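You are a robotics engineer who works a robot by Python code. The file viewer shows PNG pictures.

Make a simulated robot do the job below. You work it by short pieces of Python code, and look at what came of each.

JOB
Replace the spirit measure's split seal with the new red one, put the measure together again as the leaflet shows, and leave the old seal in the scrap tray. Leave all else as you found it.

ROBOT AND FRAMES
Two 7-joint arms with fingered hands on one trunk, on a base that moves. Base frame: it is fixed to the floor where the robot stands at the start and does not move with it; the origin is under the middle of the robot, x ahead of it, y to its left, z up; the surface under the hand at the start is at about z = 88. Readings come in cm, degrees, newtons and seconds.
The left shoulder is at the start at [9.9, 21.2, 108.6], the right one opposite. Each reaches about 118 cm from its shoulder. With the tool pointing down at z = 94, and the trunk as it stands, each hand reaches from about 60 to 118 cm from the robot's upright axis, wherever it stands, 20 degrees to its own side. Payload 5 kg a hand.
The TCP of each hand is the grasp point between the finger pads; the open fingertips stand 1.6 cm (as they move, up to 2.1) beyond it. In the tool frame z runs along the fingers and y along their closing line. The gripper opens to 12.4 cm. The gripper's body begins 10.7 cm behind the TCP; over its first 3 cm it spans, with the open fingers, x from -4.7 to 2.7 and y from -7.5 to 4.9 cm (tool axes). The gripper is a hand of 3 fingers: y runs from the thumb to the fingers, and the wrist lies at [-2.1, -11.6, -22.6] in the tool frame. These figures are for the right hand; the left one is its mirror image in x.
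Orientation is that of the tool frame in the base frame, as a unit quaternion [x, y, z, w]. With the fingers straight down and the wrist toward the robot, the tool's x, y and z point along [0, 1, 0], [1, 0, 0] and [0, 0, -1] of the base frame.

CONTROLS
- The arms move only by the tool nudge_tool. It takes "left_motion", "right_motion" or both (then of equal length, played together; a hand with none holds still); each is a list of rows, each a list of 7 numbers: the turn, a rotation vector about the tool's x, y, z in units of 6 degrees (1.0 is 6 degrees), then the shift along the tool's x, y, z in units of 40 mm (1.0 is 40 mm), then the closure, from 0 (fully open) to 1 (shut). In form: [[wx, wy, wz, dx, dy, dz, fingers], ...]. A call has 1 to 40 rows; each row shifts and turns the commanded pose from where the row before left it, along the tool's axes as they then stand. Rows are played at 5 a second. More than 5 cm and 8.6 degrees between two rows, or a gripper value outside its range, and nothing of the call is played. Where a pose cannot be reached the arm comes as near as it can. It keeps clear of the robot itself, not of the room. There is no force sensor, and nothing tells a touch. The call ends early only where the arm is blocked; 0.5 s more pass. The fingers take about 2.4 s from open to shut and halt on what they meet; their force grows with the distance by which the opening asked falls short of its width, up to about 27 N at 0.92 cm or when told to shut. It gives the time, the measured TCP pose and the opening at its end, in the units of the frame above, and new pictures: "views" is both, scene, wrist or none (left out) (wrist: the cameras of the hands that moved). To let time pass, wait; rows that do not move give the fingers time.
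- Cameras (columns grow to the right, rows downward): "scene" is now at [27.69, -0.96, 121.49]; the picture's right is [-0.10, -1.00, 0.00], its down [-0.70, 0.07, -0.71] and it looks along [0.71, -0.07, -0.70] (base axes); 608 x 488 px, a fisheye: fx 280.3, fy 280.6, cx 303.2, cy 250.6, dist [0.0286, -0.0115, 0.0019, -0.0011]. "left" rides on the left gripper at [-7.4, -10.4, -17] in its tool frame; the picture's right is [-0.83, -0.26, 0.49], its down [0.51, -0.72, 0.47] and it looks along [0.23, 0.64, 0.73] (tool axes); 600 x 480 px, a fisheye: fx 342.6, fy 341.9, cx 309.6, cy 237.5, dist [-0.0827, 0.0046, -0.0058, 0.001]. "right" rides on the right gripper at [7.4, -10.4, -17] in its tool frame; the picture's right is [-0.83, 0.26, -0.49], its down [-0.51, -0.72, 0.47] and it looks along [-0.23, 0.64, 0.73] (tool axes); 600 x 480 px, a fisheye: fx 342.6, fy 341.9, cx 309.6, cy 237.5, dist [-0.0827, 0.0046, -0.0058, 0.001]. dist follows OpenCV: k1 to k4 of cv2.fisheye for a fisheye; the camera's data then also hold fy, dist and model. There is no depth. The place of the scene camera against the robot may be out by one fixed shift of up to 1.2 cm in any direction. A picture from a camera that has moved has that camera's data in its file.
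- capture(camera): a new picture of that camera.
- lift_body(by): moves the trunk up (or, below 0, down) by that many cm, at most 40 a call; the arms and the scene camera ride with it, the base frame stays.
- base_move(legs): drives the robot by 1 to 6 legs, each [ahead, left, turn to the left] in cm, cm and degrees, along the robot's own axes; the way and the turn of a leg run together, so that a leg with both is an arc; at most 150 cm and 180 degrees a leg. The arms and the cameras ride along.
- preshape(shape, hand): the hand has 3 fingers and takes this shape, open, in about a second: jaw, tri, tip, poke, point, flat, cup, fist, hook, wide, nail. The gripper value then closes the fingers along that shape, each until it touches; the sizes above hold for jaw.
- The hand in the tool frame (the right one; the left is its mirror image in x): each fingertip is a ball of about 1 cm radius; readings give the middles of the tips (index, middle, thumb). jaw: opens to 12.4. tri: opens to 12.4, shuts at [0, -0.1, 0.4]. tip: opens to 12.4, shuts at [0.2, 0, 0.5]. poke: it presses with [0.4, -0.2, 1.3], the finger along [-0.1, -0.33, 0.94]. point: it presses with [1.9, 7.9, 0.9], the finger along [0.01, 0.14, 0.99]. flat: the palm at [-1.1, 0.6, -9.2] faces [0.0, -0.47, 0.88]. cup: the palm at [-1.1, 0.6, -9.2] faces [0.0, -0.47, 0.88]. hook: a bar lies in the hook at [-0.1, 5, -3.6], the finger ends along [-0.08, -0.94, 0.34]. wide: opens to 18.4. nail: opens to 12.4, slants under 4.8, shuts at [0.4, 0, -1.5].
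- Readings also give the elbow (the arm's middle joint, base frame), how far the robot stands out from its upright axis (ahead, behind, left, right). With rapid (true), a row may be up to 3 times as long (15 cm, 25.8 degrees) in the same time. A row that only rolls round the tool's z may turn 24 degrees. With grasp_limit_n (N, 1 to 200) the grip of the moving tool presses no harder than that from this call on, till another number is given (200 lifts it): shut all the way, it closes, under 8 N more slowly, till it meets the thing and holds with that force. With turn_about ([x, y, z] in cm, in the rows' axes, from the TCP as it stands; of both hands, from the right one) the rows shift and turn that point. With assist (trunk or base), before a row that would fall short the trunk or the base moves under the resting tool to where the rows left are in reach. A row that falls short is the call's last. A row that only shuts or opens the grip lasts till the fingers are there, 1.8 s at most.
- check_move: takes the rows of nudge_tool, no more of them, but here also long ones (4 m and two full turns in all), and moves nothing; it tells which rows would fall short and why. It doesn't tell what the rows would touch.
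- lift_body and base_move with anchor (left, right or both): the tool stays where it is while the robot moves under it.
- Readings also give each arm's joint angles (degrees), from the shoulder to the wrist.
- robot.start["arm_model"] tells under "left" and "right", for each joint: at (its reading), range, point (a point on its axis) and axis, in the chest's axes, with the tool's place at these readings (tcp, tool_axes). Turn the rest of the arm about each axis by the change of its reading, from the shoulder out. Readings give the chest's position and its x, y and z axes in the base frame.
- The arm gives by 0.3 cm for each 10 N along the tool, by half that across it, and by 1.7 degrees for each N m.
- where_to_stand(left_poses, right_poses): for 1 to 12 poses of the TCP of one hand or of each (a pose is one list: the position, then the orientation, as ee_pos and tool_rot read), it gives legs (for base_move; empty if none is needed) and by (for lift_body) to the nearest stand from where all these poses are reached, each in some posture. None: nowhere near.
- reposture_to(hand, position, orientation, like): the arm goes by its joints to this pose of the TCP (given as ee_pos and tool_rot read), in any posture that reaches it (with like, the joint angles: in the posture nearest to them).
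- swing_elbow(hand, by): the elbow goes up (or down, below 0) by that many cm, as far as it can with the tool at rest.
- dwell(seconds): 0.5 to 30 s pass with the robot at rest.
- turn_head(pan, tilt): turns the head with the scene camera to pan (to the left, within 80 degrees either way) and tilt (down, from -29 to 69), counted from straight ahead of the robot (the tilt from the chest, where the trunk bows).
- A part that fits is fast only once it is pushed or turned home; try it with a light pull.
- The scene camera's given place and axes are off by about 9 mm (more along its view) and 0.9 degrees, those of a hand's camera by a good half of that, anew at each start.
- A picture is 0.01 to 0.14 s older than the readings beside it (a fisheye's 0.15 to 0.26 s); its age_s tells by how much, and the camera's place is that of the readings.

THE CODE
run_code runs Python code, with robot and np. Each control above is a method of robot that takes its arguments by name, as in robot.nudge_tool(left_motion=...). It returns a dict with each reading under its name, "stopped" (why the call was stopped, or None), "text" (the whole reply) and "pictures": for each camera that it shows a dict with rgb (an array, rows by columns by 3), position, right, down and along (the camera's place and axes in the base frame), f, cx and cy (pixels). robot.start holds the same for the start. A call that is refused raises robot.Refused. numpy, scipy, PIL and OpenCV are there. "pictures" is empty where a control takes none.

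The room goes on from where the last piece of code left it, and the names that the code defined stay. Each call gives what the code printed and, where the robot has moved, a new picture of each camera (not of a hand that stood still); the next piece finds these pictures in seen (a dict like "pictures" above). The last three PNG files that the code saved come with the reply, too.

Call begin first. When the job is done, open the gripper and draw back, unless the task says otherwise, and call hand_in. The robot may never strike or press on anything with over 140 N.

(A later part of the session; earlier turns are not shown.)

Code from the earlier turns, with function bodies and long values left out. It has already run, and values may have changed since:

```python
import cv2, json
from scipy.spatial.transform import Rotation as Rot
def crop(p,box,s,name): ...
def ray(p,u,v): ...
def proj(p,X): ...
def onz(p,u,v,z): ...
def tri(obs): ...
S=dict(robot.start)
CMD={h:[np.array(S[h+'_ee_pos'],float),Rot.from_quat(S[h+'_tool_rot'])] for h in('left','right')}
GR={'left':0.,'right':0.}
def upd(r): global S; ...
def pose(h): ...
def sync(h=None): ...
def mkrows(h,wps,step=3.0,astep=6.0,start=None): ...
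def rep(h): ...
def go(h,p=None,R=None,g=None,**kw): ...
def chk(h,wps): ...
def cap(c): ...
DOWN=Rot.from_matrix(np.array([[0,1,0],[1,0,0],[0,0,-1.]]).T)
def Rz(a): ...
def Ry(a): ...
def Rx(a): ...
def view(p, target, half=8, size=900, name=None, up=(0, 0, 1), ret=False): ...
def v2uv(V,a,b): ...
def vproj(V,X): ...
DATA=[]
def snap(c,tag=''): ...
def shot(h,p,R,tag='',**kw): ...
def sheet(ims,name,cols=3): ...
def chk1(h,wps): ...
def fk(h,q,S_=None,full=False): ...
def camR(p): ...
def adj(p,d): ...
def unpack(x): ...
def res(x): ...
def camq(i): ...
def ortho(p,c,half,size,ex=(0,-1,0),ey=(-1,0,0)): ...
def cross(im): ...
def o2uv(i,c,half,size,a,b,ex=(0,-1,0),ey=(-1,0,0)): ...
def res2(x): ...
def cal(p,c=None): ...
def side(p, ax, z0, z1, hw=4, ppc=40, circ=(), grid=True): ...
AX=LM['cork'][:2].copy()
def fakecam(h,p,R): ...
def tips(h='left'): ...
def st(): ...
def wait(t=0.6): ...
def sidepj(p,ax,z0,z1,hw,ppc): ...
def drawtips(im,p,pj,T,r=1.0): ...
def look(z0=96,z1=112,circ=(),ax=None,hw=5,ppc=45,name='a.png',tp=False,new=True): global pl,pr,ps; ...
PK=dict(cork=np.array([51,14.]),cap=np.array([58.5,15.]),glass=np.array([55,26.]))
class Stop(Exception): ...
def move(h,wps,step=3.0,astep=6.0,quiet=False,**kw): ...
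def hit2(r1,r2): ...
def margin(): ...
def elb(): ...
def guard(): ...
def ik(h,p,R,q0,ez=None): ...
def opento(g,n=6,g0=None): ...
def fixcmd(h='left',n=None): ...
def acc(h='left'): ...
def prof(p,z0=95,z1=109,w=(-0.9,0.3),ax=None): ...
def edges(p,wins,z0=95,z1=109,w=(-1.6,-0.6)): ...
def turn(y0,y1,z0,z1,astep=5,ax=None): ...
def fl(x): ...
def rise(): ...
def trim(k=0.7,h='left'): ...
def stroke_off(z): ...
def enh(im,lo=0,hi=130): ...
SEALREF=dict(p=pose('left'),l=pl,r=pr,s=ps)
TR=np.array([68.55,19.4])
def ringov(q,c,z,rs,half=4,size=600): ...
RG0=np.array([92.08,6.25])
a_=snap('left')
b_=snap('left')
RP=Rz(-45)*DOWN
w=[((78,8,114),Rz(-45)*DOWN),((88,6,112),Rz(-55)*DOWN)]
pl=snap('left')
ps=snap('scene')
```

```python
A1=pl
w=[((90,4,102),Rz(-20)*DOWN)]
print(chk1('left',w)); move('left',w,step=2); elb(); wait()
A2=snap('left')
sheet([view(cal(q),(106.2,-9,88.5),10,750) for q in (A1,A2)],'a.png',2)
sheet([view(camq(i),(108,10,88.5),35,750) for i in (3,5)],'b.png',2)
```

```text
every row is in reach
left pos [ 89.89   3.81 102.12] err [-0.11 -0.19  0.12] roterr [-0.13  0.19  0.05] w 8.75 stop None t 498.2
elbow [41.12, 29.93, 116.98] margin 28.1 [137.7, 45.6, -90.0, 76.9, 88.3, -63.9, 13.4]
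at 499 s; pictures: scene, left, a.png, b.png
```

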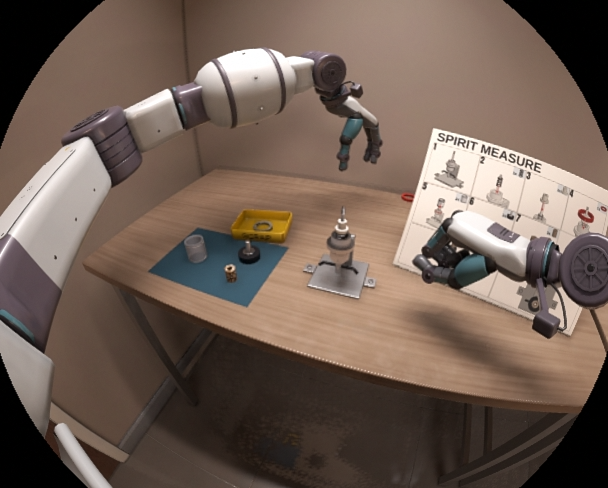

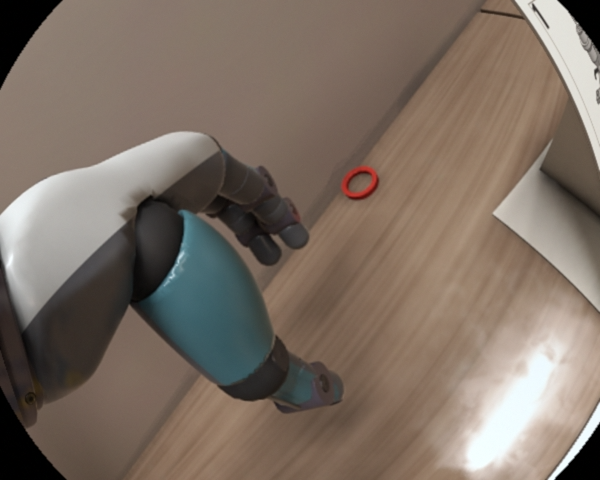

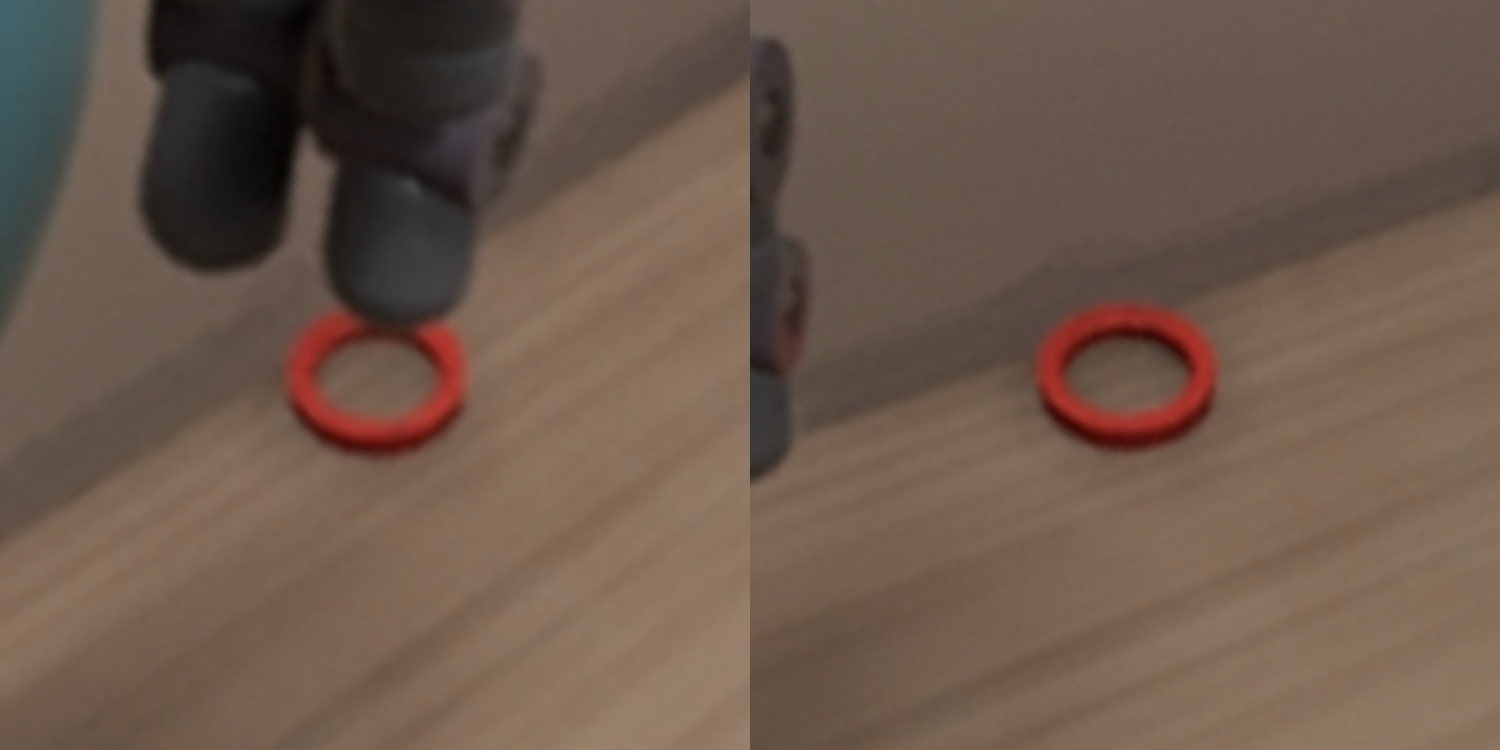

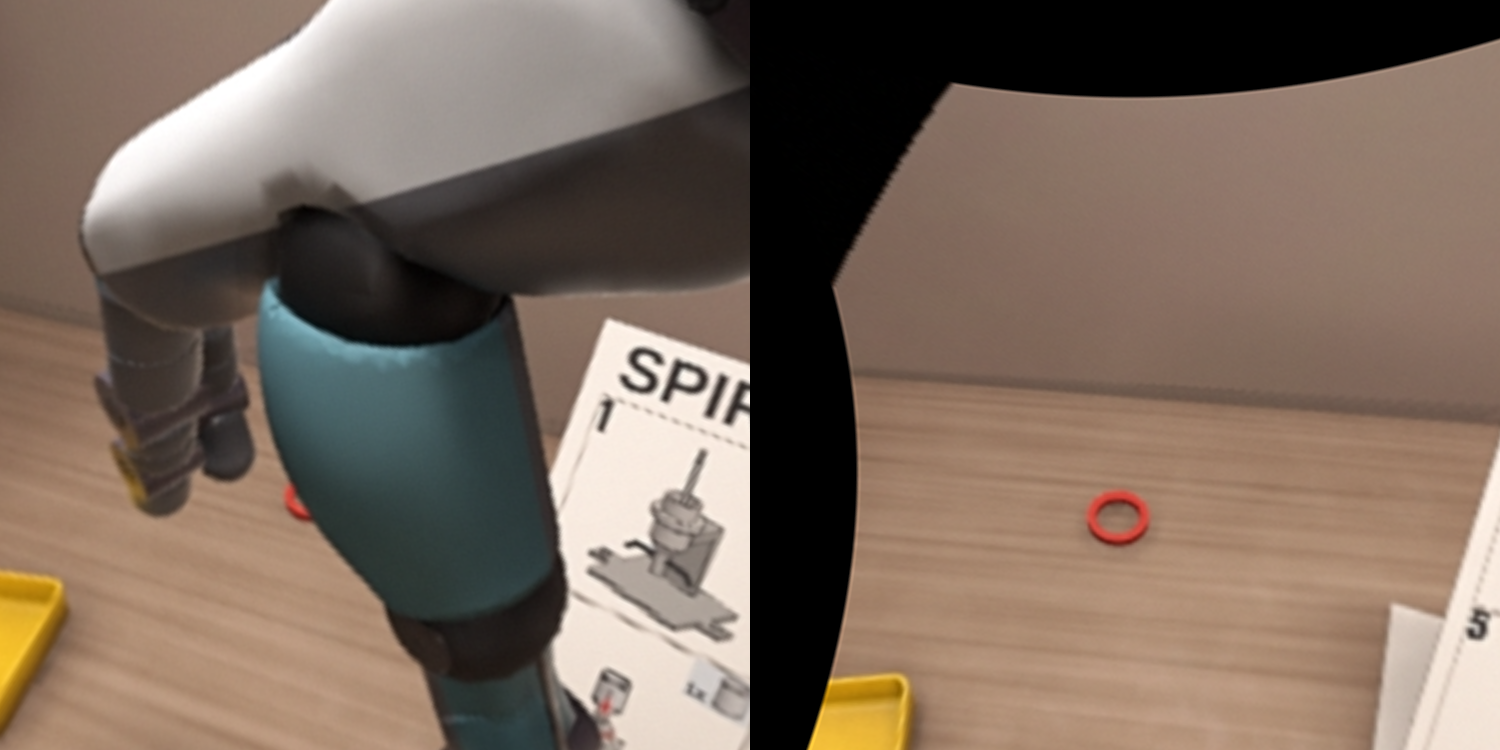

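```python
V1,V2=[view(cal(q),(106.2,-9,88.5),10,750) for q in (A1,A2)]
X_,e=tri([v2uv(V1,377,380),v2uv(V2,377,375)]); print(X_,e,onz(*v2uv(V1,377,380),88.5),onz(*v2uv(V2,377,375),88.5))
print('edge',onz(*v2uv(V2,60,432),88.05),onz(*v2uv(V2,745,195),88.05))
go('left',None,None,0.0,quiet=True)
upd(robot.preshape(shape='point',hand='left')); wait(); st()
TIP=np.array(S['left_fingertips'][0])
RPT=Rz(-28)*Ry(-15)*DOWN
def tcp_for(tip,R=None): return np.array(tip,float)-(R or RPT).apply(TIP)
RG1=np.array([106.2,-9.05])
print(chk1('left',[(tcp_for((98,-4,98)),RPT),(tcp_for((*RG1,93)),RPT),(tcp_for((*RG1,89)),RPT),(tcp_for((90,0,89)),RPT)]))
qq,e,err=ik('left',tcp_for((*RG1,89)),RPT,np.array(S['left_joint angles']),115); print(qq,err); print(fk('left',qq,full=True)[2])
print('cam',tcp_for((*RG1,89))+RPT.apply([-7.4,-10.4,-17]))
```

```text
[106.    -8.97  88.59] [0.0704324986023974, 0.07043249860241019] [106.    -8.95  88.5 ] [106.16  -9.06  88.5 ]
edge [107.23  -0.68  88.05] [110.37 -22.32  88.05]
tips [[-1.89, 7.68, 0.05], [1.44, -0.87, -6.84], [-2.3, 3.68, -3.28]] w 11.93
every row is in reach
[ 136.2    34.95 -114.51   66.02  105.89  -24.81   -0.35] 0.0006916697098660052
[[  5.74  -9.7  109.11]
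 [  5.8   -1.32 109.11]
 [ 17.44   6.82 111.21]
 [ 46.67  23.11 114.99]
 [ 60.65  19.64 112.71]
 [ 86.5    5.98 105.85]
 [ 90.32   3.94 102.46]]
cam [ 84.3   -3.64 100.79]
at 502 s; pictures: scene, left
```

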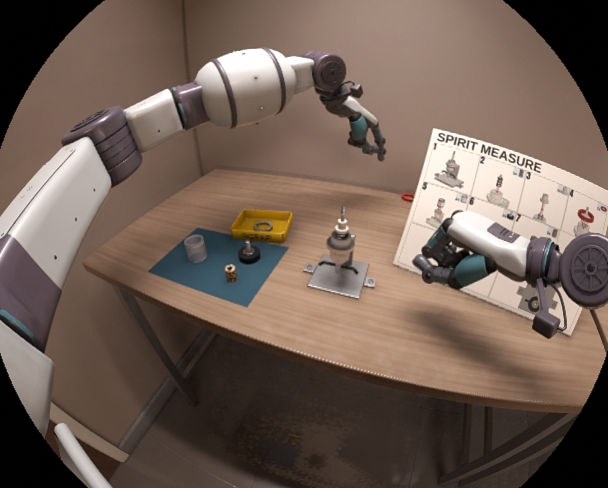

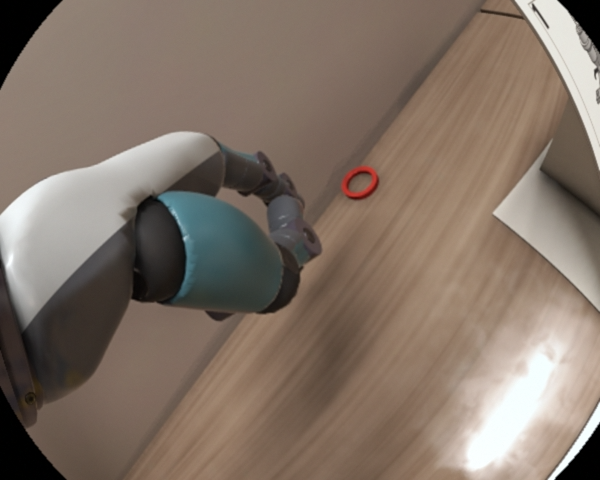

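```python
RG1=np.array([106.08,-9.0]); RPT=Rz(-28)*Ry(-3)*DOWN
print(chk1('left',[(tcp_for((100,-5,97)),RPT),(tcp_for((*RG1,93)),RPT),(tcp_for((*RG1,89)),RPT),(tcp_for((90,0,89)),RPT)]))
go('left',tcp_for((100,-5,97)),RPT,step=1.5); elb()
go('left',tcp_for((105.8,-8.9,92)),RPT,step=1.0); wait(); trim(0.5); wait(); elb(); rep('left'); st()
look(86,97,ax=RG1,circ=[(88.9,2.35)],ppc=45,tp=True)
```

```text
every row is in reach
left pos [94.08  0.19 96.7 ] err [-0.03 -0.08  0.05] roterr [-0.19 -0.04  0.16] w 11.93 stop None t 504.0
elbow [44.3, 27.07, 113.18] margin 31.4 [131.8, 41.1, -88.3, 70.7, 90.6, -56.6, 2.6]
left pos [99.86 -3.7  91.85] err [-0.05 -0.07  0.2 ] roterr [-0.19 -0.04  0.16] w 11.93 stop None t 506.3
elbow [48.6, 20.28, 110.82] margin 38.8 [127.3, 31.7, -86.9, 57.6, 90.3, -53.8, -2.1]
left pos [99.79 -3.69 91.69] err [-0.12 -0.06  0.04] roterr [-0.13 -0.14  0.16] w 11.93 stop None t 507.9
tips [[-1.89, 7.68, 0.05], [1.44, -0.87, -6.84], [-2.3, 3.68, -3.28]] w 11.93
at 508 s; pictures: scene, left, a.png
```

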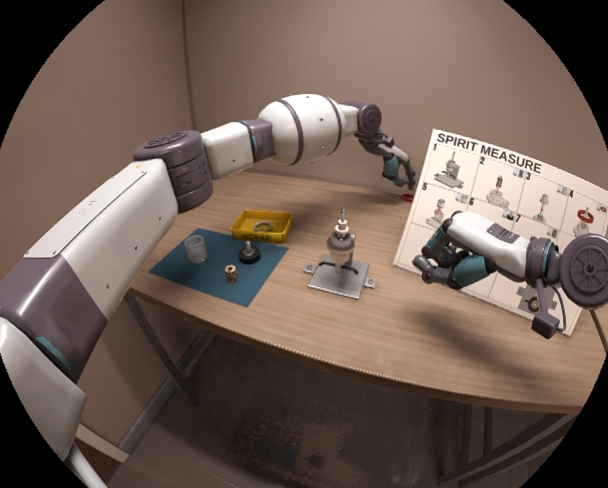

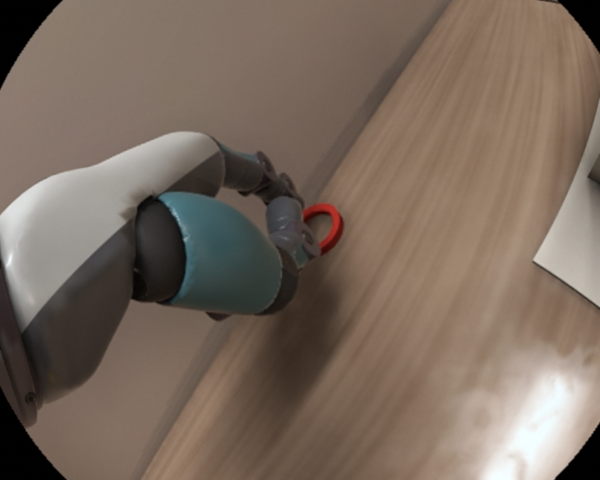

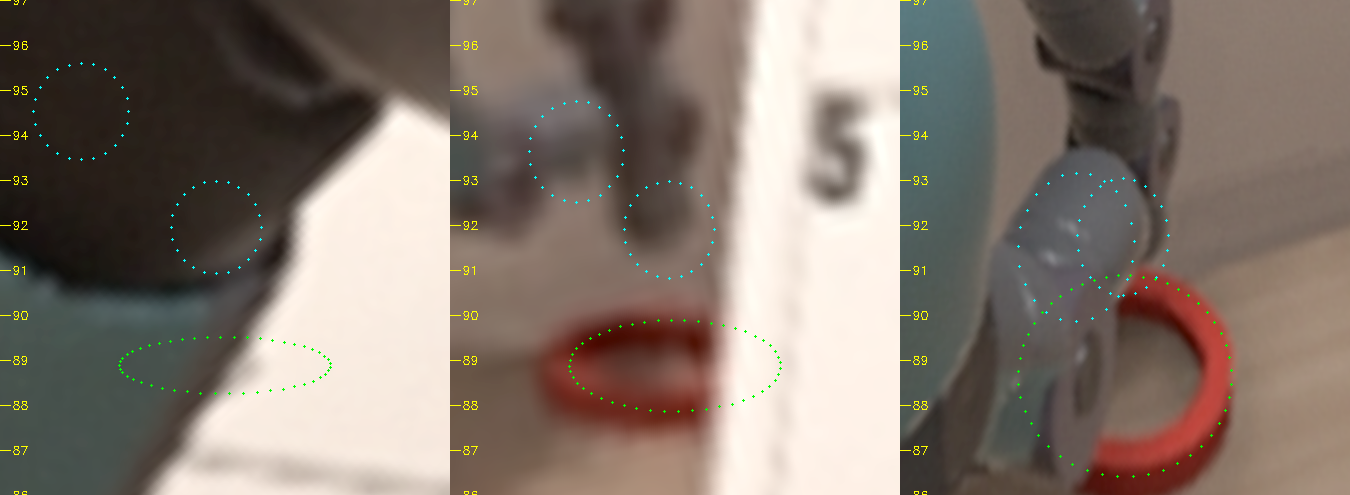

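```python
go('left',tcp_for((105.9,-8.8,89.2)),RPT,step=0.4); wait(); rep('left')
a_=snap('left')
go('left',tcp_for((102.5,-8.0,89.15)),RPT,step=0.4); wait(); rep('left'); elb()
b_=snap('left')
sheet([cv2.resize(p['rgb'][140:300,230:390],None,fx=4,fy=4,interpolation=cv2.INTER_CUBIC) for p in (a_,b_)],'a.png',2)
```

```text
left pos [100.02  -3.56  88.81] err [ 0.01 -0.03 -0.04] roterr [-0.19 -0.04  0.16] w 11.93 stop None t 509.9
left pos [100.01  -3.55  88.82] err [-0.   -0.02 -0.03] roterr [-0.13 -0.14  0.16] w 11.93 stop None t 510.5
left pos [96.51 -2.75 88.71] err [-0.1  -0.02 -0.09] roterr [-0.06 -0.24 -0.09] w 11.93 stop None t 512.8
left pos [96.51 -2.75 88.71] err [-0.1  -0.02 -0.09] roterr [-0.06 -0.24  0.01] w 11.93 stop None t 513.4
elbow [46.25, 24.28, 109.08] margin 34.5 [125.3, 37.0, -87.8, 66.9, 87.0, -51.6, 2.9]
at 513 s; pictures: scene, left, a.png
```

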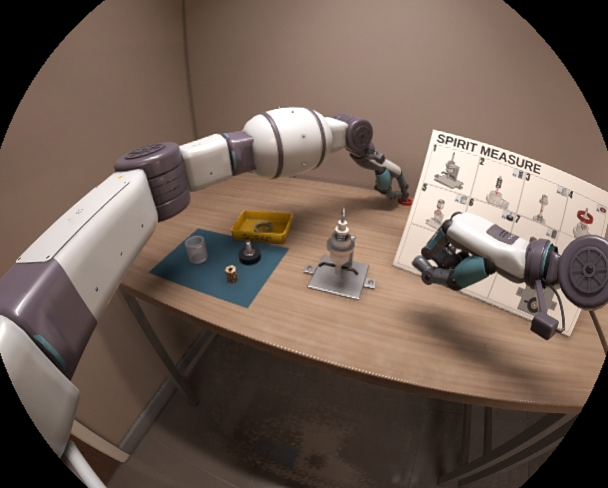

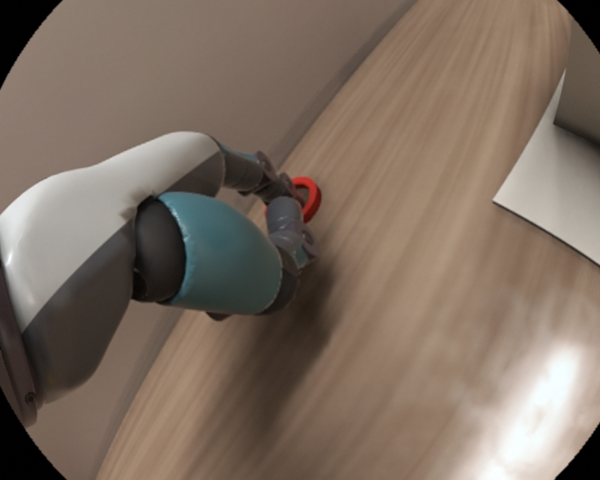

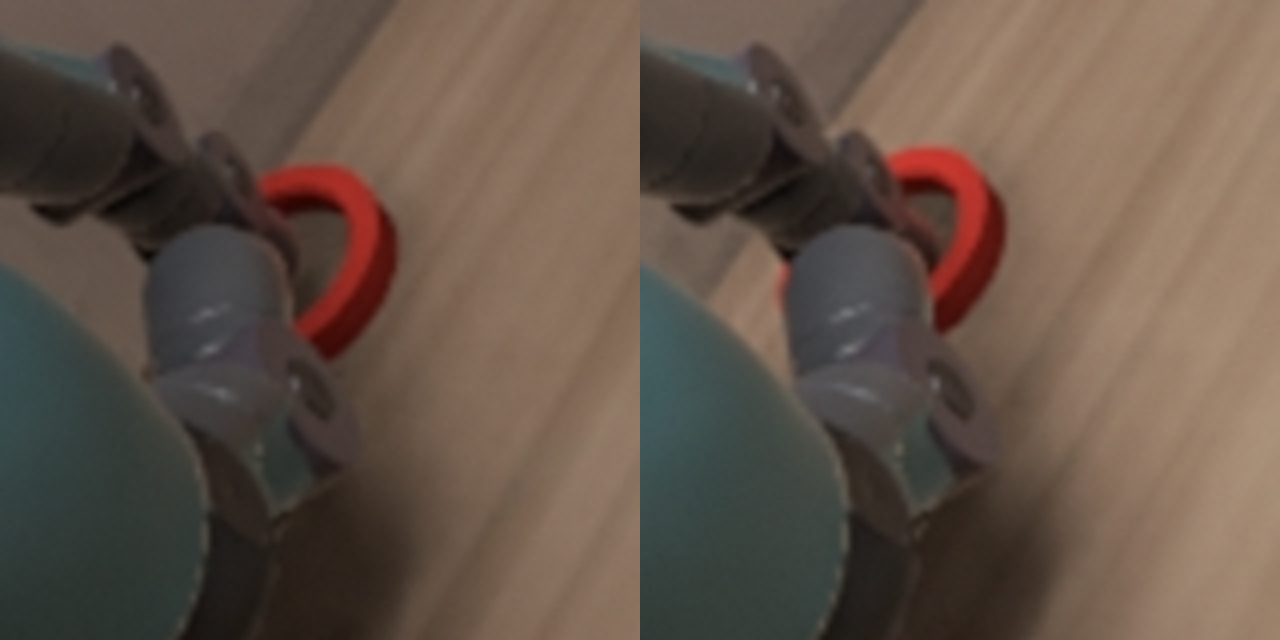

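```python
move('left',[(tcp_for((95,-2,89.2)),RPT),(tcp_for((86,3.5,89.2)),RPT)],step=0.7); elb()
go('left',tcp_for((86.5,3.2,89.2)),RPT,step=0.3)
go('left',tcp_for((86.5,3.2,97)),RPT,step=1.0); wait()
upd(robot.preshape(shape='tri',hand='left')); GR['left']=0.; st()
RP=Rz(-60)*DOWN
go('left',(86.7,3.1,97),RP,0.45,step=1.5); wait(); trim(0.5); wait(); elb()
pl=snap('left'); RG2=np.array([86.7,3.1])
sheet([ringov(cal(pl),RG2,88.93,[2.35,1.7],5)],'a.png',1)
```

```text
left pos [80.08  8.63 88.54] err [-0.03 -0.14 -0.31] roterr [ 0.1  -0.28 -0.09] w 11.93 stop None t 519.8
elbow [31.62, 39.18, 108.62] margin 17.4 [126.1, 62.2, -87.3, 96.9, 84.4, -52.7, 8.9]
left pos [80.57  8.4  88.59] err [-0.04 -0.07 -0.26] roterr [-0.02 -0.09 -0.09] w 11.93 stop None t 520.4
left pos [80.53  8.45 96.4 ] err [-0.08 -0.02 -0.25] roterr [-0.02 -0.09 -0.09] w 11.93 stop None t 522.4
tips [[-1.22, 7.21, 0.34], [1.17, 6.19, 0.46], [-0.13, -6.79, 0.38]] w 11.49
left pos [86.57  3.24 96.83] err [-0.13  0.14 -0.17] roterr [-0.08 -0.14  0.02] w 6.77 stop None t 525.7
elbow [42.32, 29.65, 110.42] margin 28.5 [126.5, 45.1, -78.3, 70.5, 107.5, -70.9, -35.8]
at 528 s; pictures: scene, left, a.png
```

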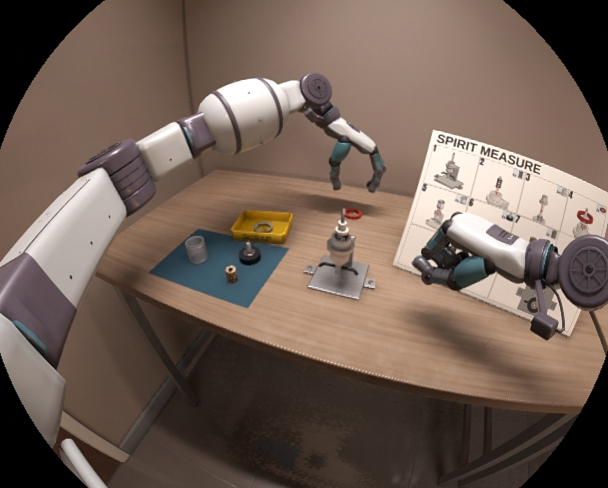

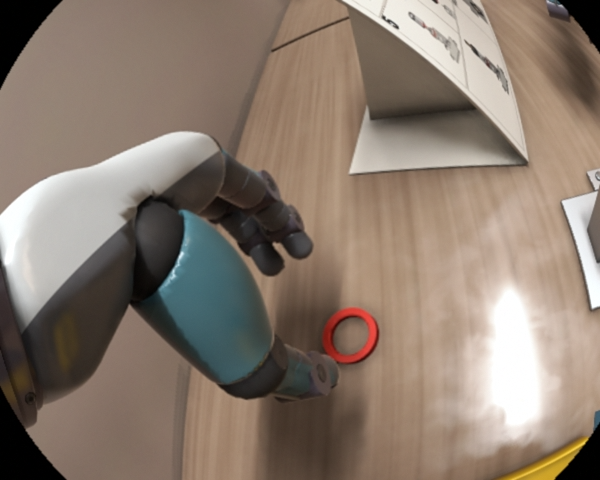

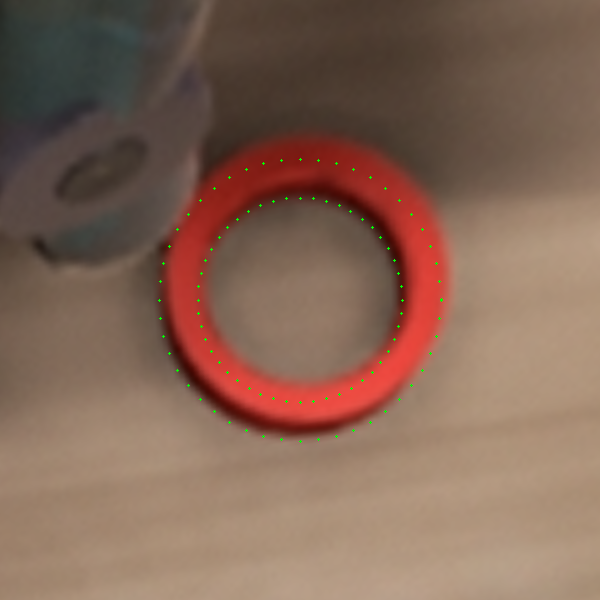

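```python
RG2=np.array([87.1,2.93])
go('left',(*RG2,90.4),None,0.57,step=1.0); wait(); trim(0.5); wait()
go('left',(*RG2,89.5),step=0.25); wait(); rep('left'); st()
go('left',None,None,1.0,grasp_limit_n=2.5); wait(1.0); st(); rep('left')
def redc(p):
    im=p['rgb'][250:370,250:370].astype(float); m=np.clip((im[...,0]-2.2*im[...,1])/20,0,1)
    yy,xx=np.mgrid[250:370,250:370]; return np.array([(m*xx).sum()/m.sum(),(m*yy).sum()/m.sum(),m.sum()])
print(redc(snap('left')))
go('left',(*RG2,90.4),step=0.3)
for k in range(4):
    p=snap('left'); print(S['clock'],redc(p),S['left_gripper_width'],S['left_fingertips']); wait(1.0)
go('left',(*RG2,89.75),step=0.3)
p=snap('left'); print(redc(p))
```

```text
left pos [87.14  2.92 90.26] err [ 0.04 -0.01 -0.14] roterr [-0.08 -0.14  0.13] w 5.28 stop None t 529.3
left pos [87.38  2.95 89.59] err [0.28 0.02 0.09] roterr [ 0.14 -0.08 -0.45] w 5.4 stop None t 532.6
left pos [87.37  2.95 89.58] err [0.27 0.02 0.08] roterr [ 0.28 -0.16 -0.45] w 5.41 stop None t 533.2
tips [[-1.2, 3.47, 0.36], [1.21, 3.62, 0.55], [-0.04, -3.67, 0.33]] w 5.41
left pos [87.36  2.97 89.61] err [0.26 0.04 0.11] roterr [ 0.14 -0.08 -0.45] w 4.34 stop None t 533.9
tips [[-1.29, 2.76, 0.4], [1.18, 2.66, 0.44], [0.08, -3.18, 0.43]] w 3.62
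left pos [87.36  3.   89.64] err [0.26 0.07 0.14] roterr [ 0.14 -0.08 -0.45] w 3.62 stop None t 534.9
[ 311.68  303.46 1819.45]
left pos [87.34  3.04 90.41] err [0.24 0.11 0.01] roterr [ 0.33  0.09 -0.45] w 3.62 stop None t 535.8
535.8 [ 312.57  304.06 1838.1 ] 3.62 [[-1.29, 2.76, 0.4], [1.13, 2.66, 0.48], [0.08, -3.18, 0.43]]
536.8 [ 312.23  304.09 1874.37] 3.75 [[-1.29, 2.76, 0.4], [1.13, 2.66, 0.48], [-0.02, -3.25, 0.31]]
537.8 [ 312.17  304.04 1884.39] 3.75 [[-1.29, 2.76, 0.4], [1.13, 2.66, 0.48], [-0.02, -3.25, 0.31]]
538.8 [ 312.15  304.03 1881.05] 3.75 [[-1.29, 2.76, 0.4], [1.13, 2.66, 0.48], [-0.02, -3.25, 0.31]]
left pos [87.12  3.01 89.68] err [ 0.02  0.08 -0.07] roterr [ 0.33  0.09 -0.45] w 3.75 stop None t 540.8
[ 311.74  304.07 1823.65]
at 541 s; pictures: scene, left
```

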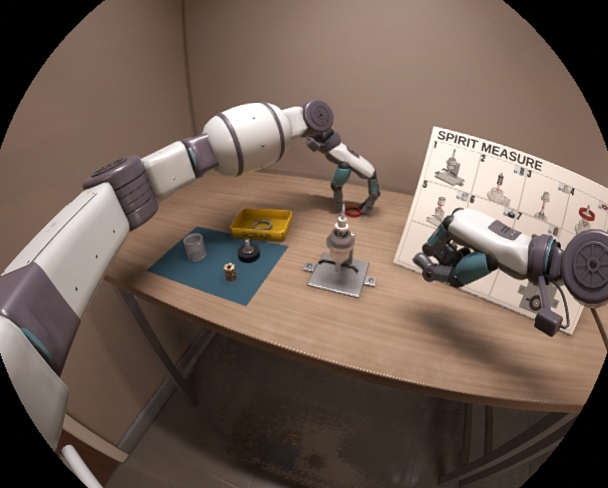

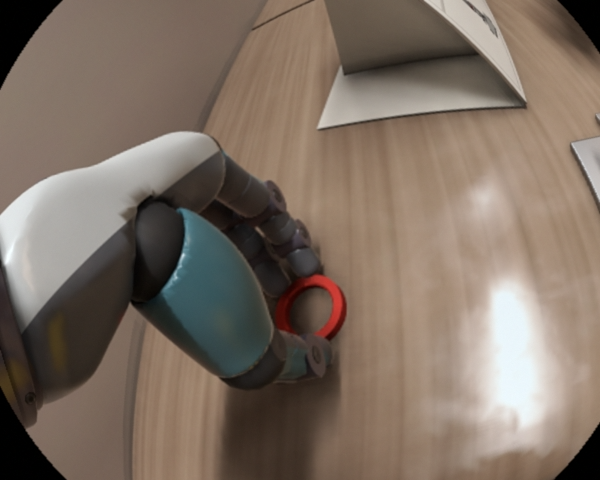

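```python
L_=[d for d in DATA if d['cam']=='left']
cand=[d for d in L_ if np.linalg.norm(d['tp'][:2]-TR)<1.5]+[d for d in L_ if np.linalg.norm(d['tp'][:2]-PK['glass'])<1 and d['tp'][2]>95]+[d for d in L_ if np.linalg.norm(d['tp'][:2]-PK['cap'])<1 and d['tp'][2]>95]
print(len(cand))
PK['cap']=np.array([58.55,15.6]);PK['cork']=np.array([51.25,14.3]);PK['glass']=np.array([52.8,25.9])
sheet([ringov(cal(d),PK['cap'],89.72,[2.35,1.2],4,360) for d in cand]+[ringov(cal(d),PK['cork'],91.05,[1.05,0.45],4,360) for d in cand]+[ringov(cal(d),PK['glass'],92.75,[2.1,1.7],4,360) for d in cand],'a.png',len(cand))
```

```text
4
at 541 s; pictures: a.png
```

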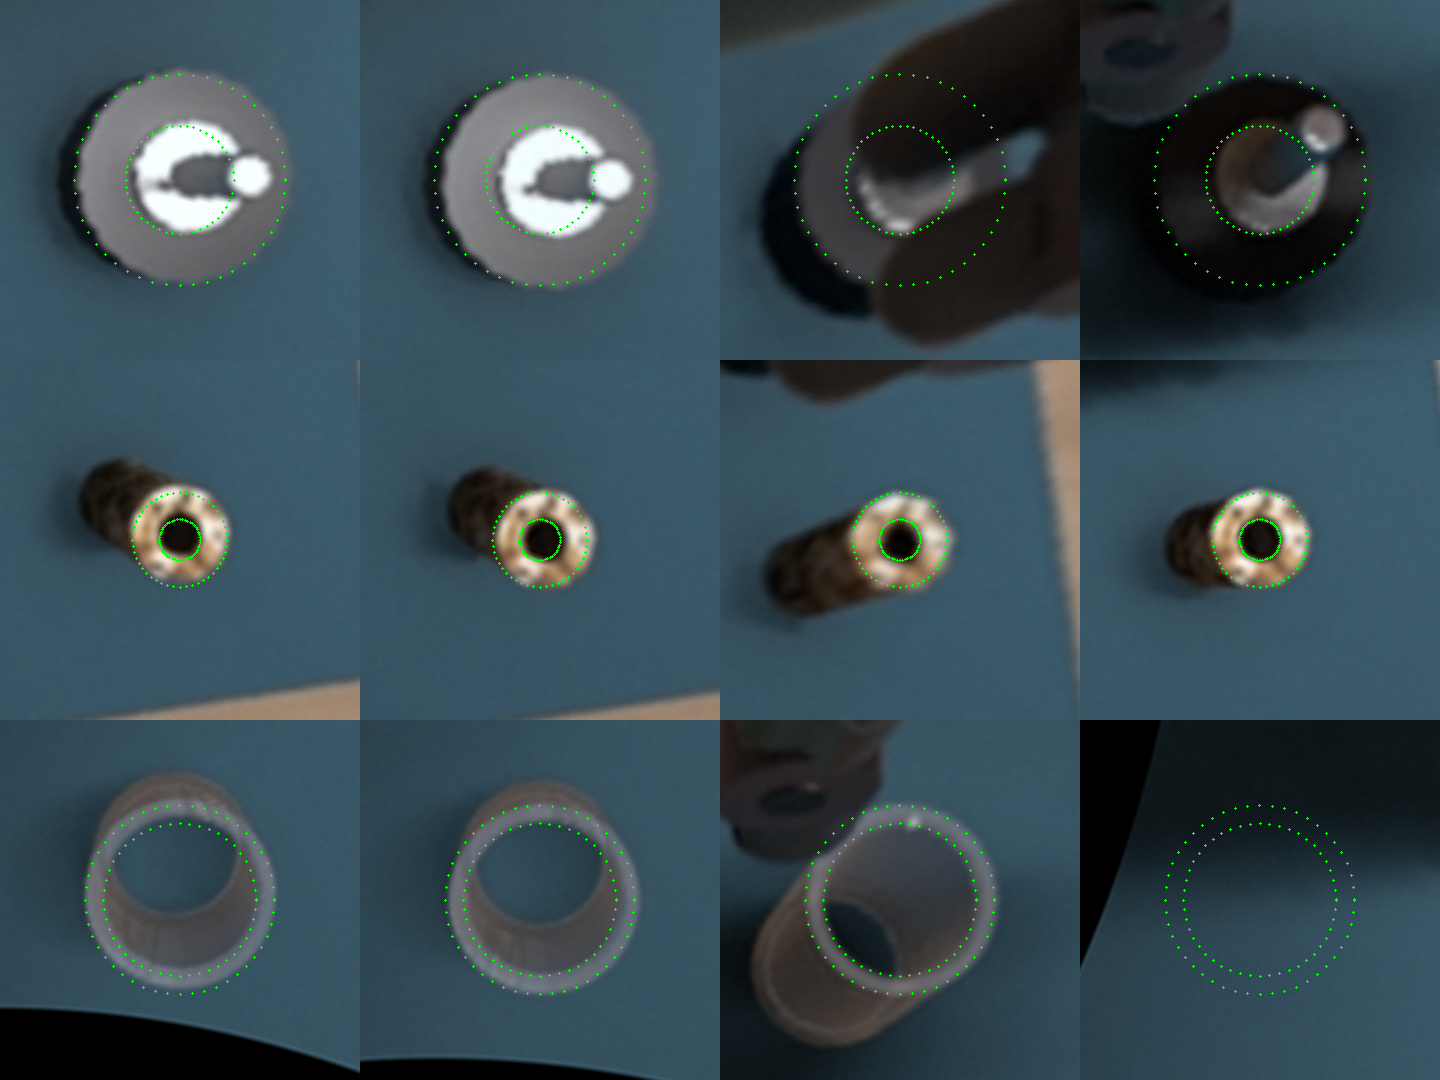

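```python
PK['cap']=np.array([58.57,15.52]);PK['cork']=np.array([51.25,14.27]);PK['glass']=np.array([52.85,25.85])
def held():
    print('w',S['left_gripper_width'],redc(snap('left')))
    if S['left_gripper_width']<3.2: raise Stop('lost')
def smooth(p1,R1=None,v=0.8,h='left',**kw):
    p0,R0=CMD[h]; p1=np.array(p1,float); R1=R1 or R0; rv=(R1*R0.inv()).as_rotvec()
    n=int(max(3,np.ceil(np.linalg.norm(p1-p0)/v*1.57),np.ceil(np.degrees(np.linalg.norm(rv))/5*1.57)))
    s=(1-np.cos(np.linspace(0,np.pi,n+1)[1:]))/2
    return move(h,[(p0+(p1-p0)*k,Rot.from_rotvec(rv*k)*R0) for k in s],step=4,astep=8,**kw)
smooth((*RG2,90.8),v=0.3); held()
smooth((75,4.5,91)); held(); elb()
smooth((70,6,93.8)); held()
smooth((61,9,94.2)); held(); elb()
smooth((60.2,10.5,95.2),v=0.5); held()
smooth((*PK['cap'],95.2)); held(); elb()
smooth((*PK['cap'],93.0),v=0.5); wait(); held()
look(86,96,ax=PK['cap'],circ=[(89.72,2.35)],ppc=50)
```

```text
left pos [87.29  3.08 90.67] err [ 0.19  0.15 -0.13] roterr [ 0.33  0.09 -0.45] w 3.75 stop None t 542.2
w 3.75 [ 312.17  304.14 1880.92]
left pos [75.03  4.54 90.72] err [ 0.03  0.04 -0.28] roterr [ 0.33  0.09 -0.45] w 3.75 stop None t 547.5
w 3.75 [ 312.7   304.55 1914.53]
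elbow [33.69, 38.25, 107.1] margin 18.6 [121.9, 59.5, -78.3, 94.6, 104.7, -65.0, -27.7]
left pos [70.12  6.12 93.67] err [ 0.12  0.12 -0.13] roterr [ 0.33  0.09 -0.45] w 3.75 stop None t 550.1
w 3.75 [ 313.9   304.97 1771.24]
left pos [61.11  9.16 94.06] err [ 0.11  0.16 -0.14] roterr [ 0.33  0.09 -0.45] w 3.75 stop None t 554.2
w 3.75 [ 313.93  304.88 1663.29]
elbow [20.77, 44.08, 108.79] margin 10.9 [121.2, 76.2, -74.8, 113.7, 107.6, -66.1, -24.2]
left pos [60.31 10.52 95.07] err [ 0.11  0.02 -0.13] roterr [ 0.33  0.09 -0.45] w 3.75 stop None t 555.8
w 3.75 [ 313.94  304.84 1628.43]
left pos [58.73 15.56 95.12] err [ 0.16  0.04 -0.08] roterr [ 0.33  0.09 -0.45] w 3.75 stop None t 558.3
w 3.75 [ 314.09  305.29 1728.04]
elbow [15.79, 45.62, 109.11] margin 8.6 [119.7, 82.6, -72.3, 112.4, 112.3, -69.0, -31.7]
left pos [58.68 15.69 92.8 ] err [ 0.11  0.17 -0.2 ] roterr [ 0.33  0.09 -0.45] w 3.75 stop None t 560.2
w 3.75 [ 315.1   305.55 1830.07]
at 561 s; pictures: scene, left, a.png
```

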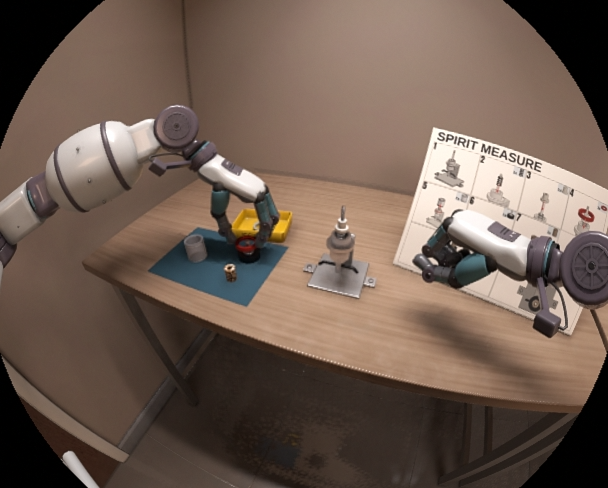

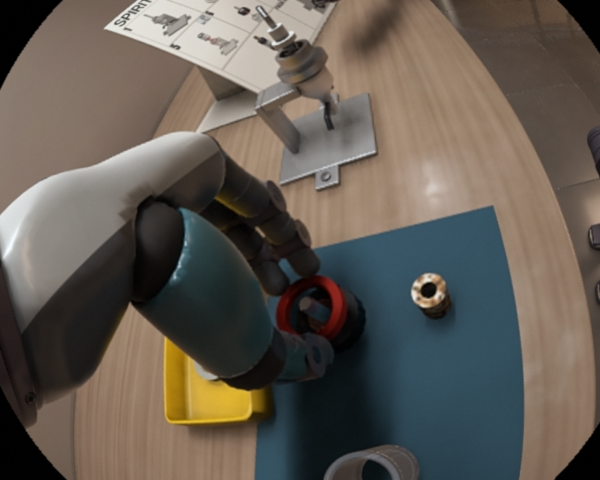

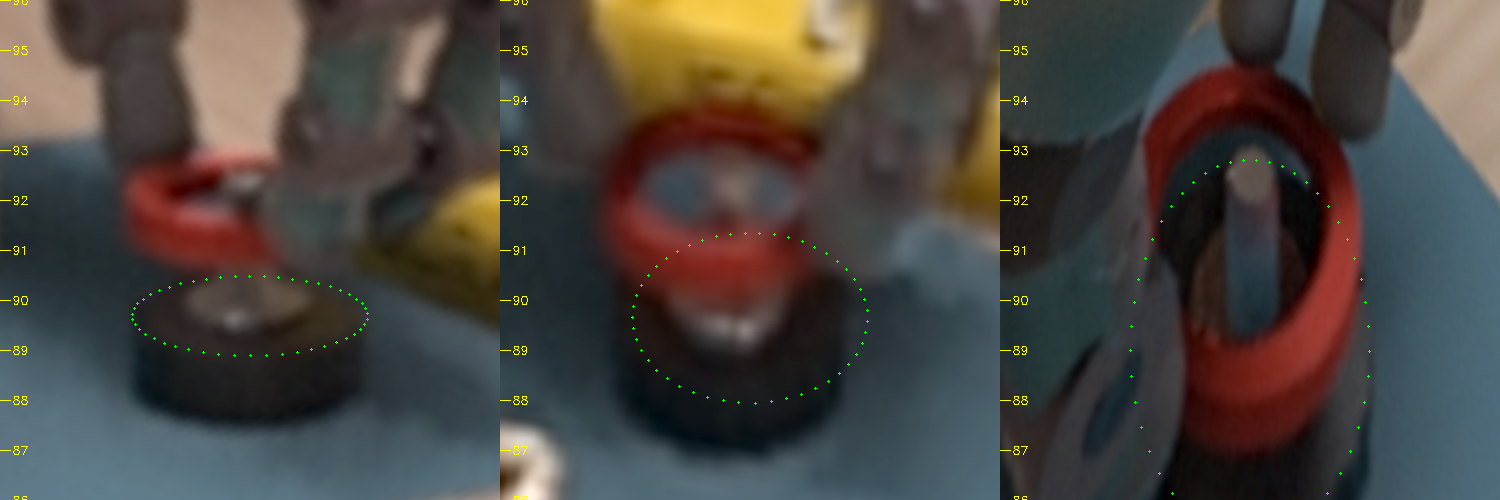

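```python
c_=PK['cap']+[0,-0.2]
smooth((*c_,91.45),v=0.35); wait(); held()
opento(0.55,6); wait(); st()
c_=PK['cap']+[-0.08,-0.1]
go('left',(*c_,90.8),step=0.3); wait(); rep('left')
look(86,96,ax=PK['cap'],circ=[(89.72,2.35)],ppc=40,name='b.png')
go('left',None,None,1.0,grasp_limit_n=6); wait(1.0); st(); held()
smooth((*c_,91.9),v=0.3); wait(); held(); st()
look(86,96,ax=PK['cap'],circ=[(89.72,2.35)],ppc=50)
```

```text
left pos [58.86 15.49 91.37] err [ 0.29  0.17 -0.08] roterr [ 0.3   0.2  -0.45] w 3.75 stop None t 562.6
w 3.75 [ 316.02  306.01 1672.96]
tips [[-1.29, 3.62, 0.55], [1.15, 3.72, 0.44], [0.02, -3.94, 0.29]] w 5.47
left pos [58.64 15.58 90.63] err [ 0.15  0.16 -0.17] roterr [ 0.33  0.09 -0.45] w 5.47 stop None t 566.8
left pos [58.64 15.58 90.62] err [ 0.15  0.16 -0.18] roterr [ 0.33  0.09 -0.45] w 5.47 stop None t 567.4
left pos [58.64 15.58 90.63] err [ 0.15  0.16 -0.17] roterr [ 0.33  0.09 -0.45] w 4.01 stop None t 568.9
tips [[-1.29, 3.07, 0.47], [1.2, 2.94, 0.51], [-0.03, -3.05, 0.22]] w 4.01
w 4.01 [ 310.31  301.21 1859.16]
left pos [58.73 15.53 91.71] err [ 0.24  0.11 -0.19] roterr [ 0.33  0.09 -0.45] w 4.01 stop None t 571.4
w 4.01 [ 308.45  301.16 2085.73]
tips [[-1.29, 3.07, 0.47], [1.2, 2.94, 0.51], [-0.03, -3.05, 0.22]] w 4.01
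at 572 s; pictures: scene, left, b.png, a.png
```

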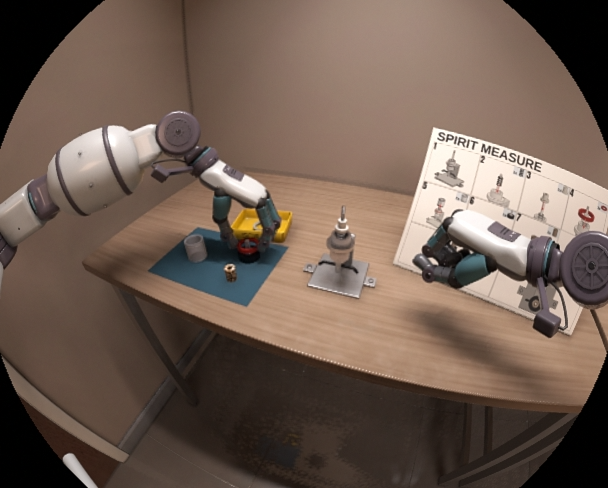

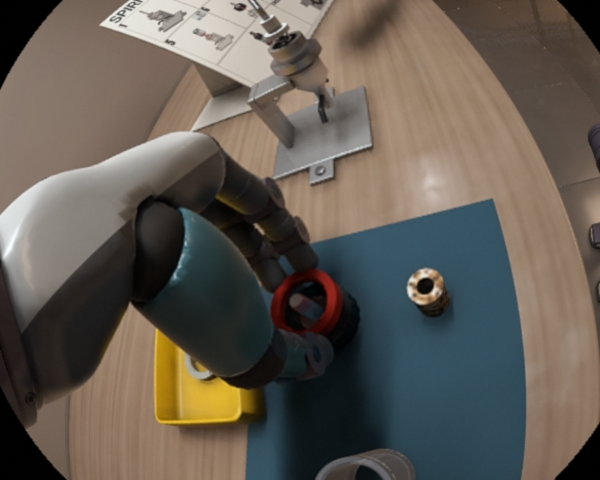

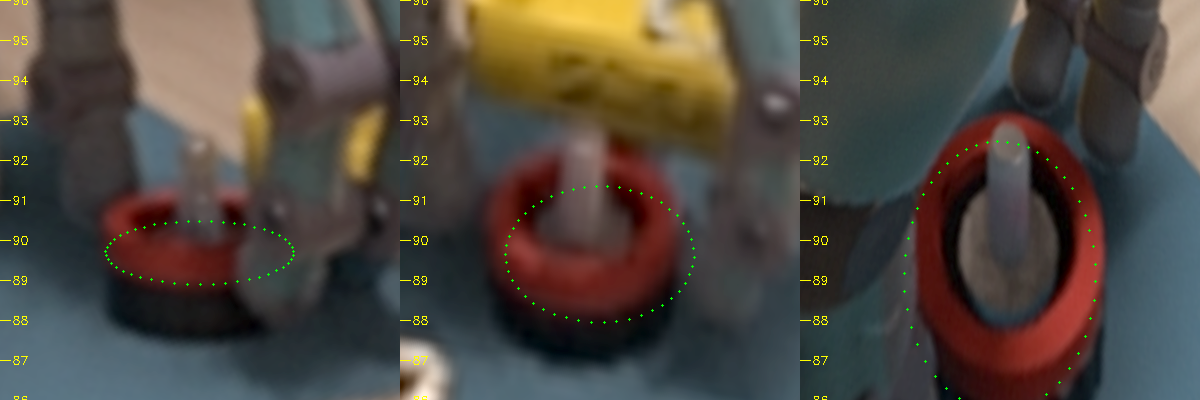

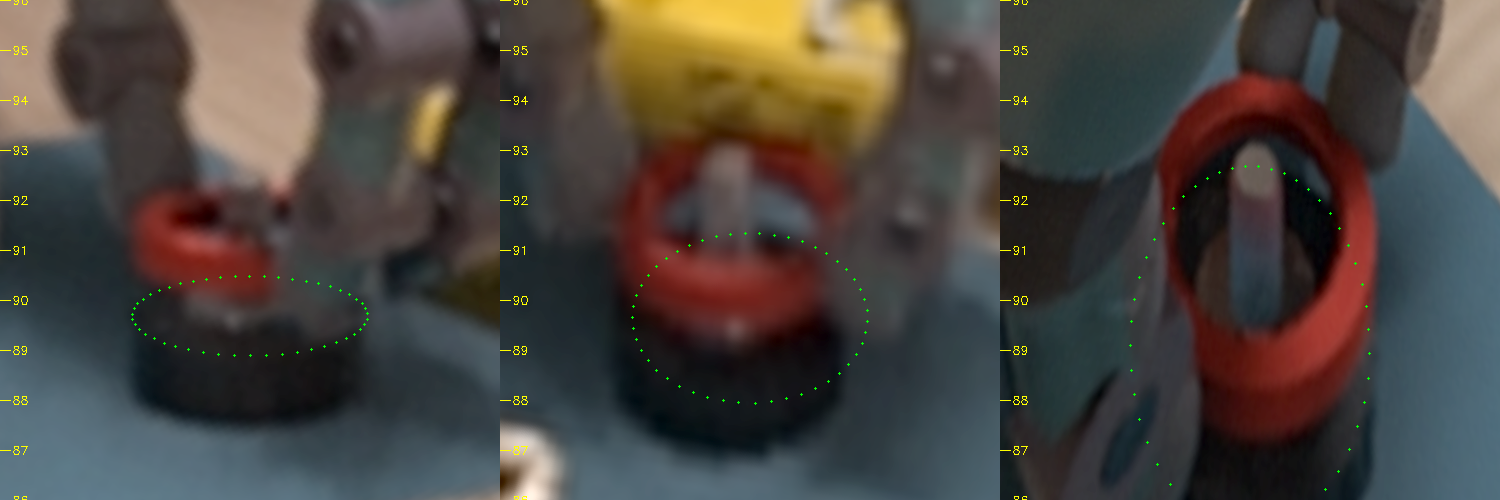

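```python
smooth((*c_,96),v=0.7); held()
RP=Rz(-48)*DOWN
smooth((59,8,108.5),RP,v=1.3); held(); elb()
smooth((*AX,108.5),v=1.2); held()
smooth((*AX,106),v=0.7); wait(); trim(0.6); wait(); rep('left')
look(96,109,ppc=60,hw=4.2,circ=[(105.95,2.35),(105.1,2.35),(99.1,1.62)])
```

```text
left pos [58.72 15.58 95.96] err [ 0.23  0.16 -0.04] roterr [ 0.33  0.09 -0.45] w 3.95 stop None t 574.3
w 3.95 [ 307.54  301.03 1895.22]
left pos [ 59.37   7.92 108.45] err [ 0.37 -0.08 -0.05] roterr [-0.04  0.11 -0.31] w 4.02 stop None t 578.6
w 4.02 [ 307.73  299.29 1748.31]
elbow [22.07, 43.83, 112.21] margin 11.3 [131.0, 74.1, -67.6, 115.0, 106.1, -77.2, -3.5]
left pos [ 60.39  -4.06 108.27] err [ 0.15 -0.01 -0.23] roterr [ 0.02  0.25 -0.31] w 4.02 stop None t 582.0
w 4.02 [ 307.18  299.96 1756.84]
left pos [ 60.45  -4.05 105.67] err [ 0.21 -0.   -0.33] roterr [-0.04  0.11 -0.31] w 4.02 stop None t 583.5
left pos [ 60.33  -3.88 105.93] err [ 0.09  0.17 -0.07] roterr [ 0.07  0.15 -0.31] w 3.95 stop None t 585.4
at 585 s; pictures: scene, left, a.png
```

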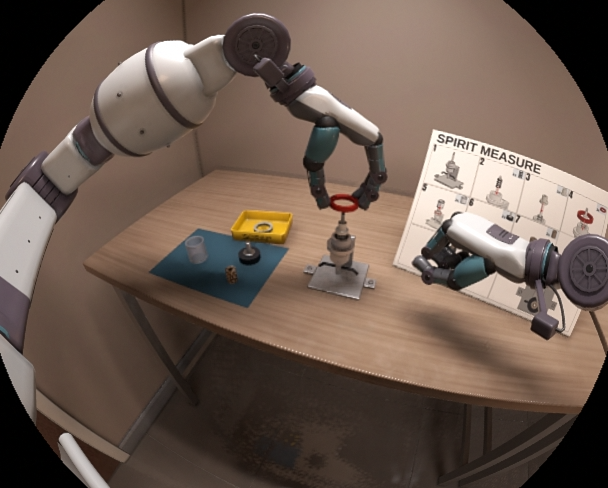

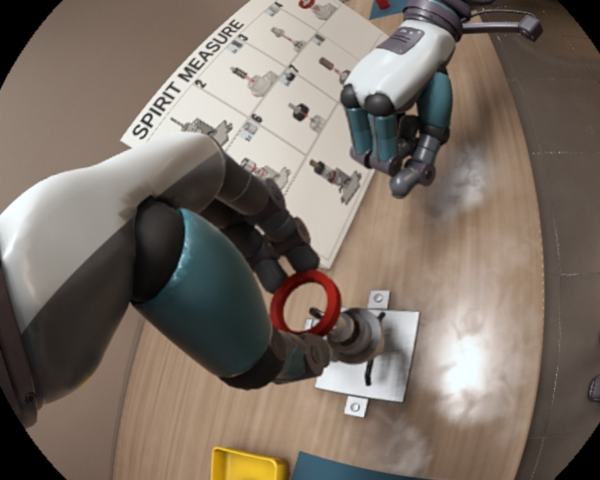

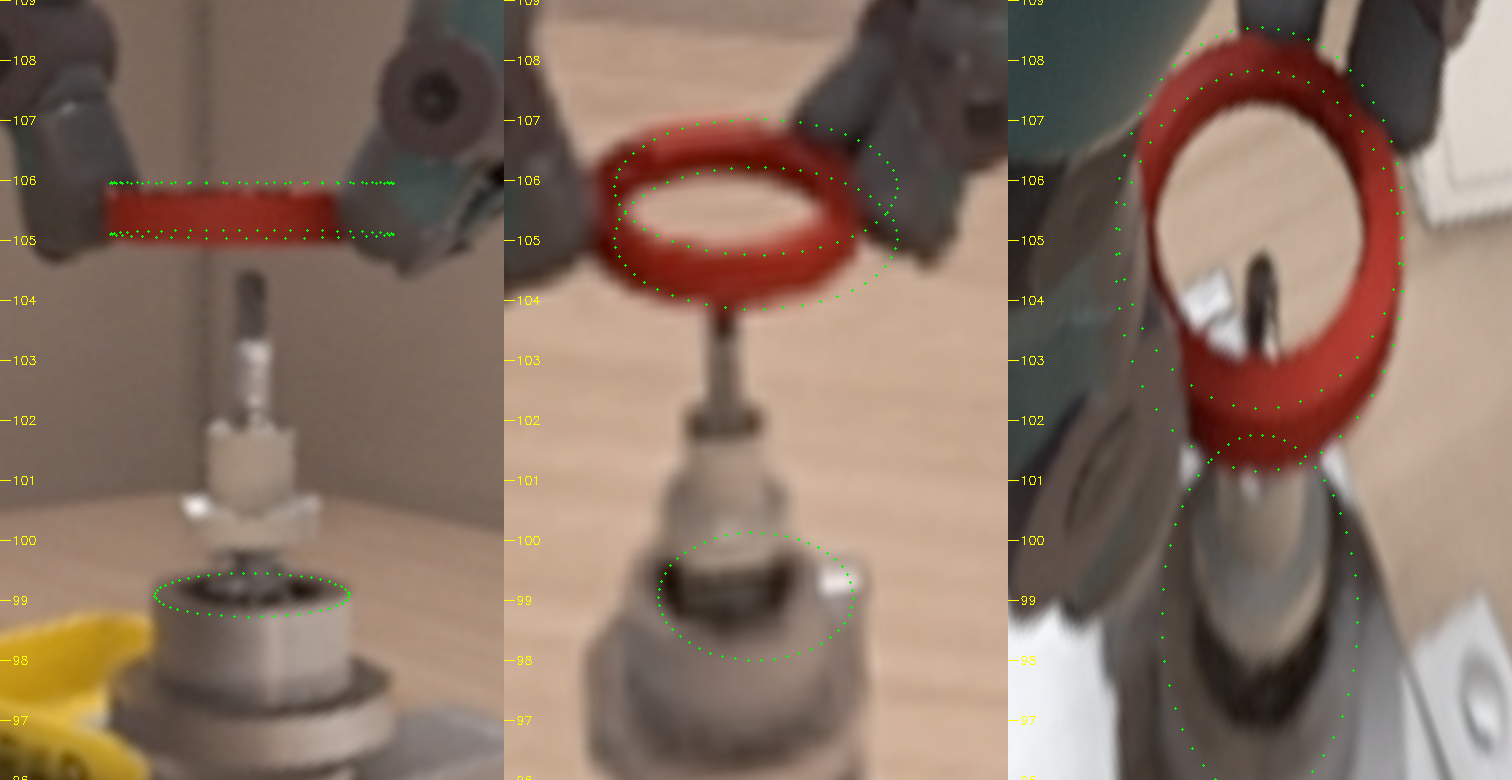

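```python
smooth((*AX,100.6),v=0.6); wait(); rep('left')
look(95,104,ppc=70,hw=3.8,circ=[(99.1,1.62)])
```

```text
left pos [ 60.24  -3.97 100.66] err [0.   0.08 0.06] roterr [ 0.13  0.3  -0.42] w 3.94 stop None t 588.6
left pos [ 60.24  -3.97 100.68] err [0.   0.08 0.08] roterr [ 0.13  0.3  -0.42] w 3.94 stop None t 589.2
at 589 s; pictures: scene, left, a.png
```

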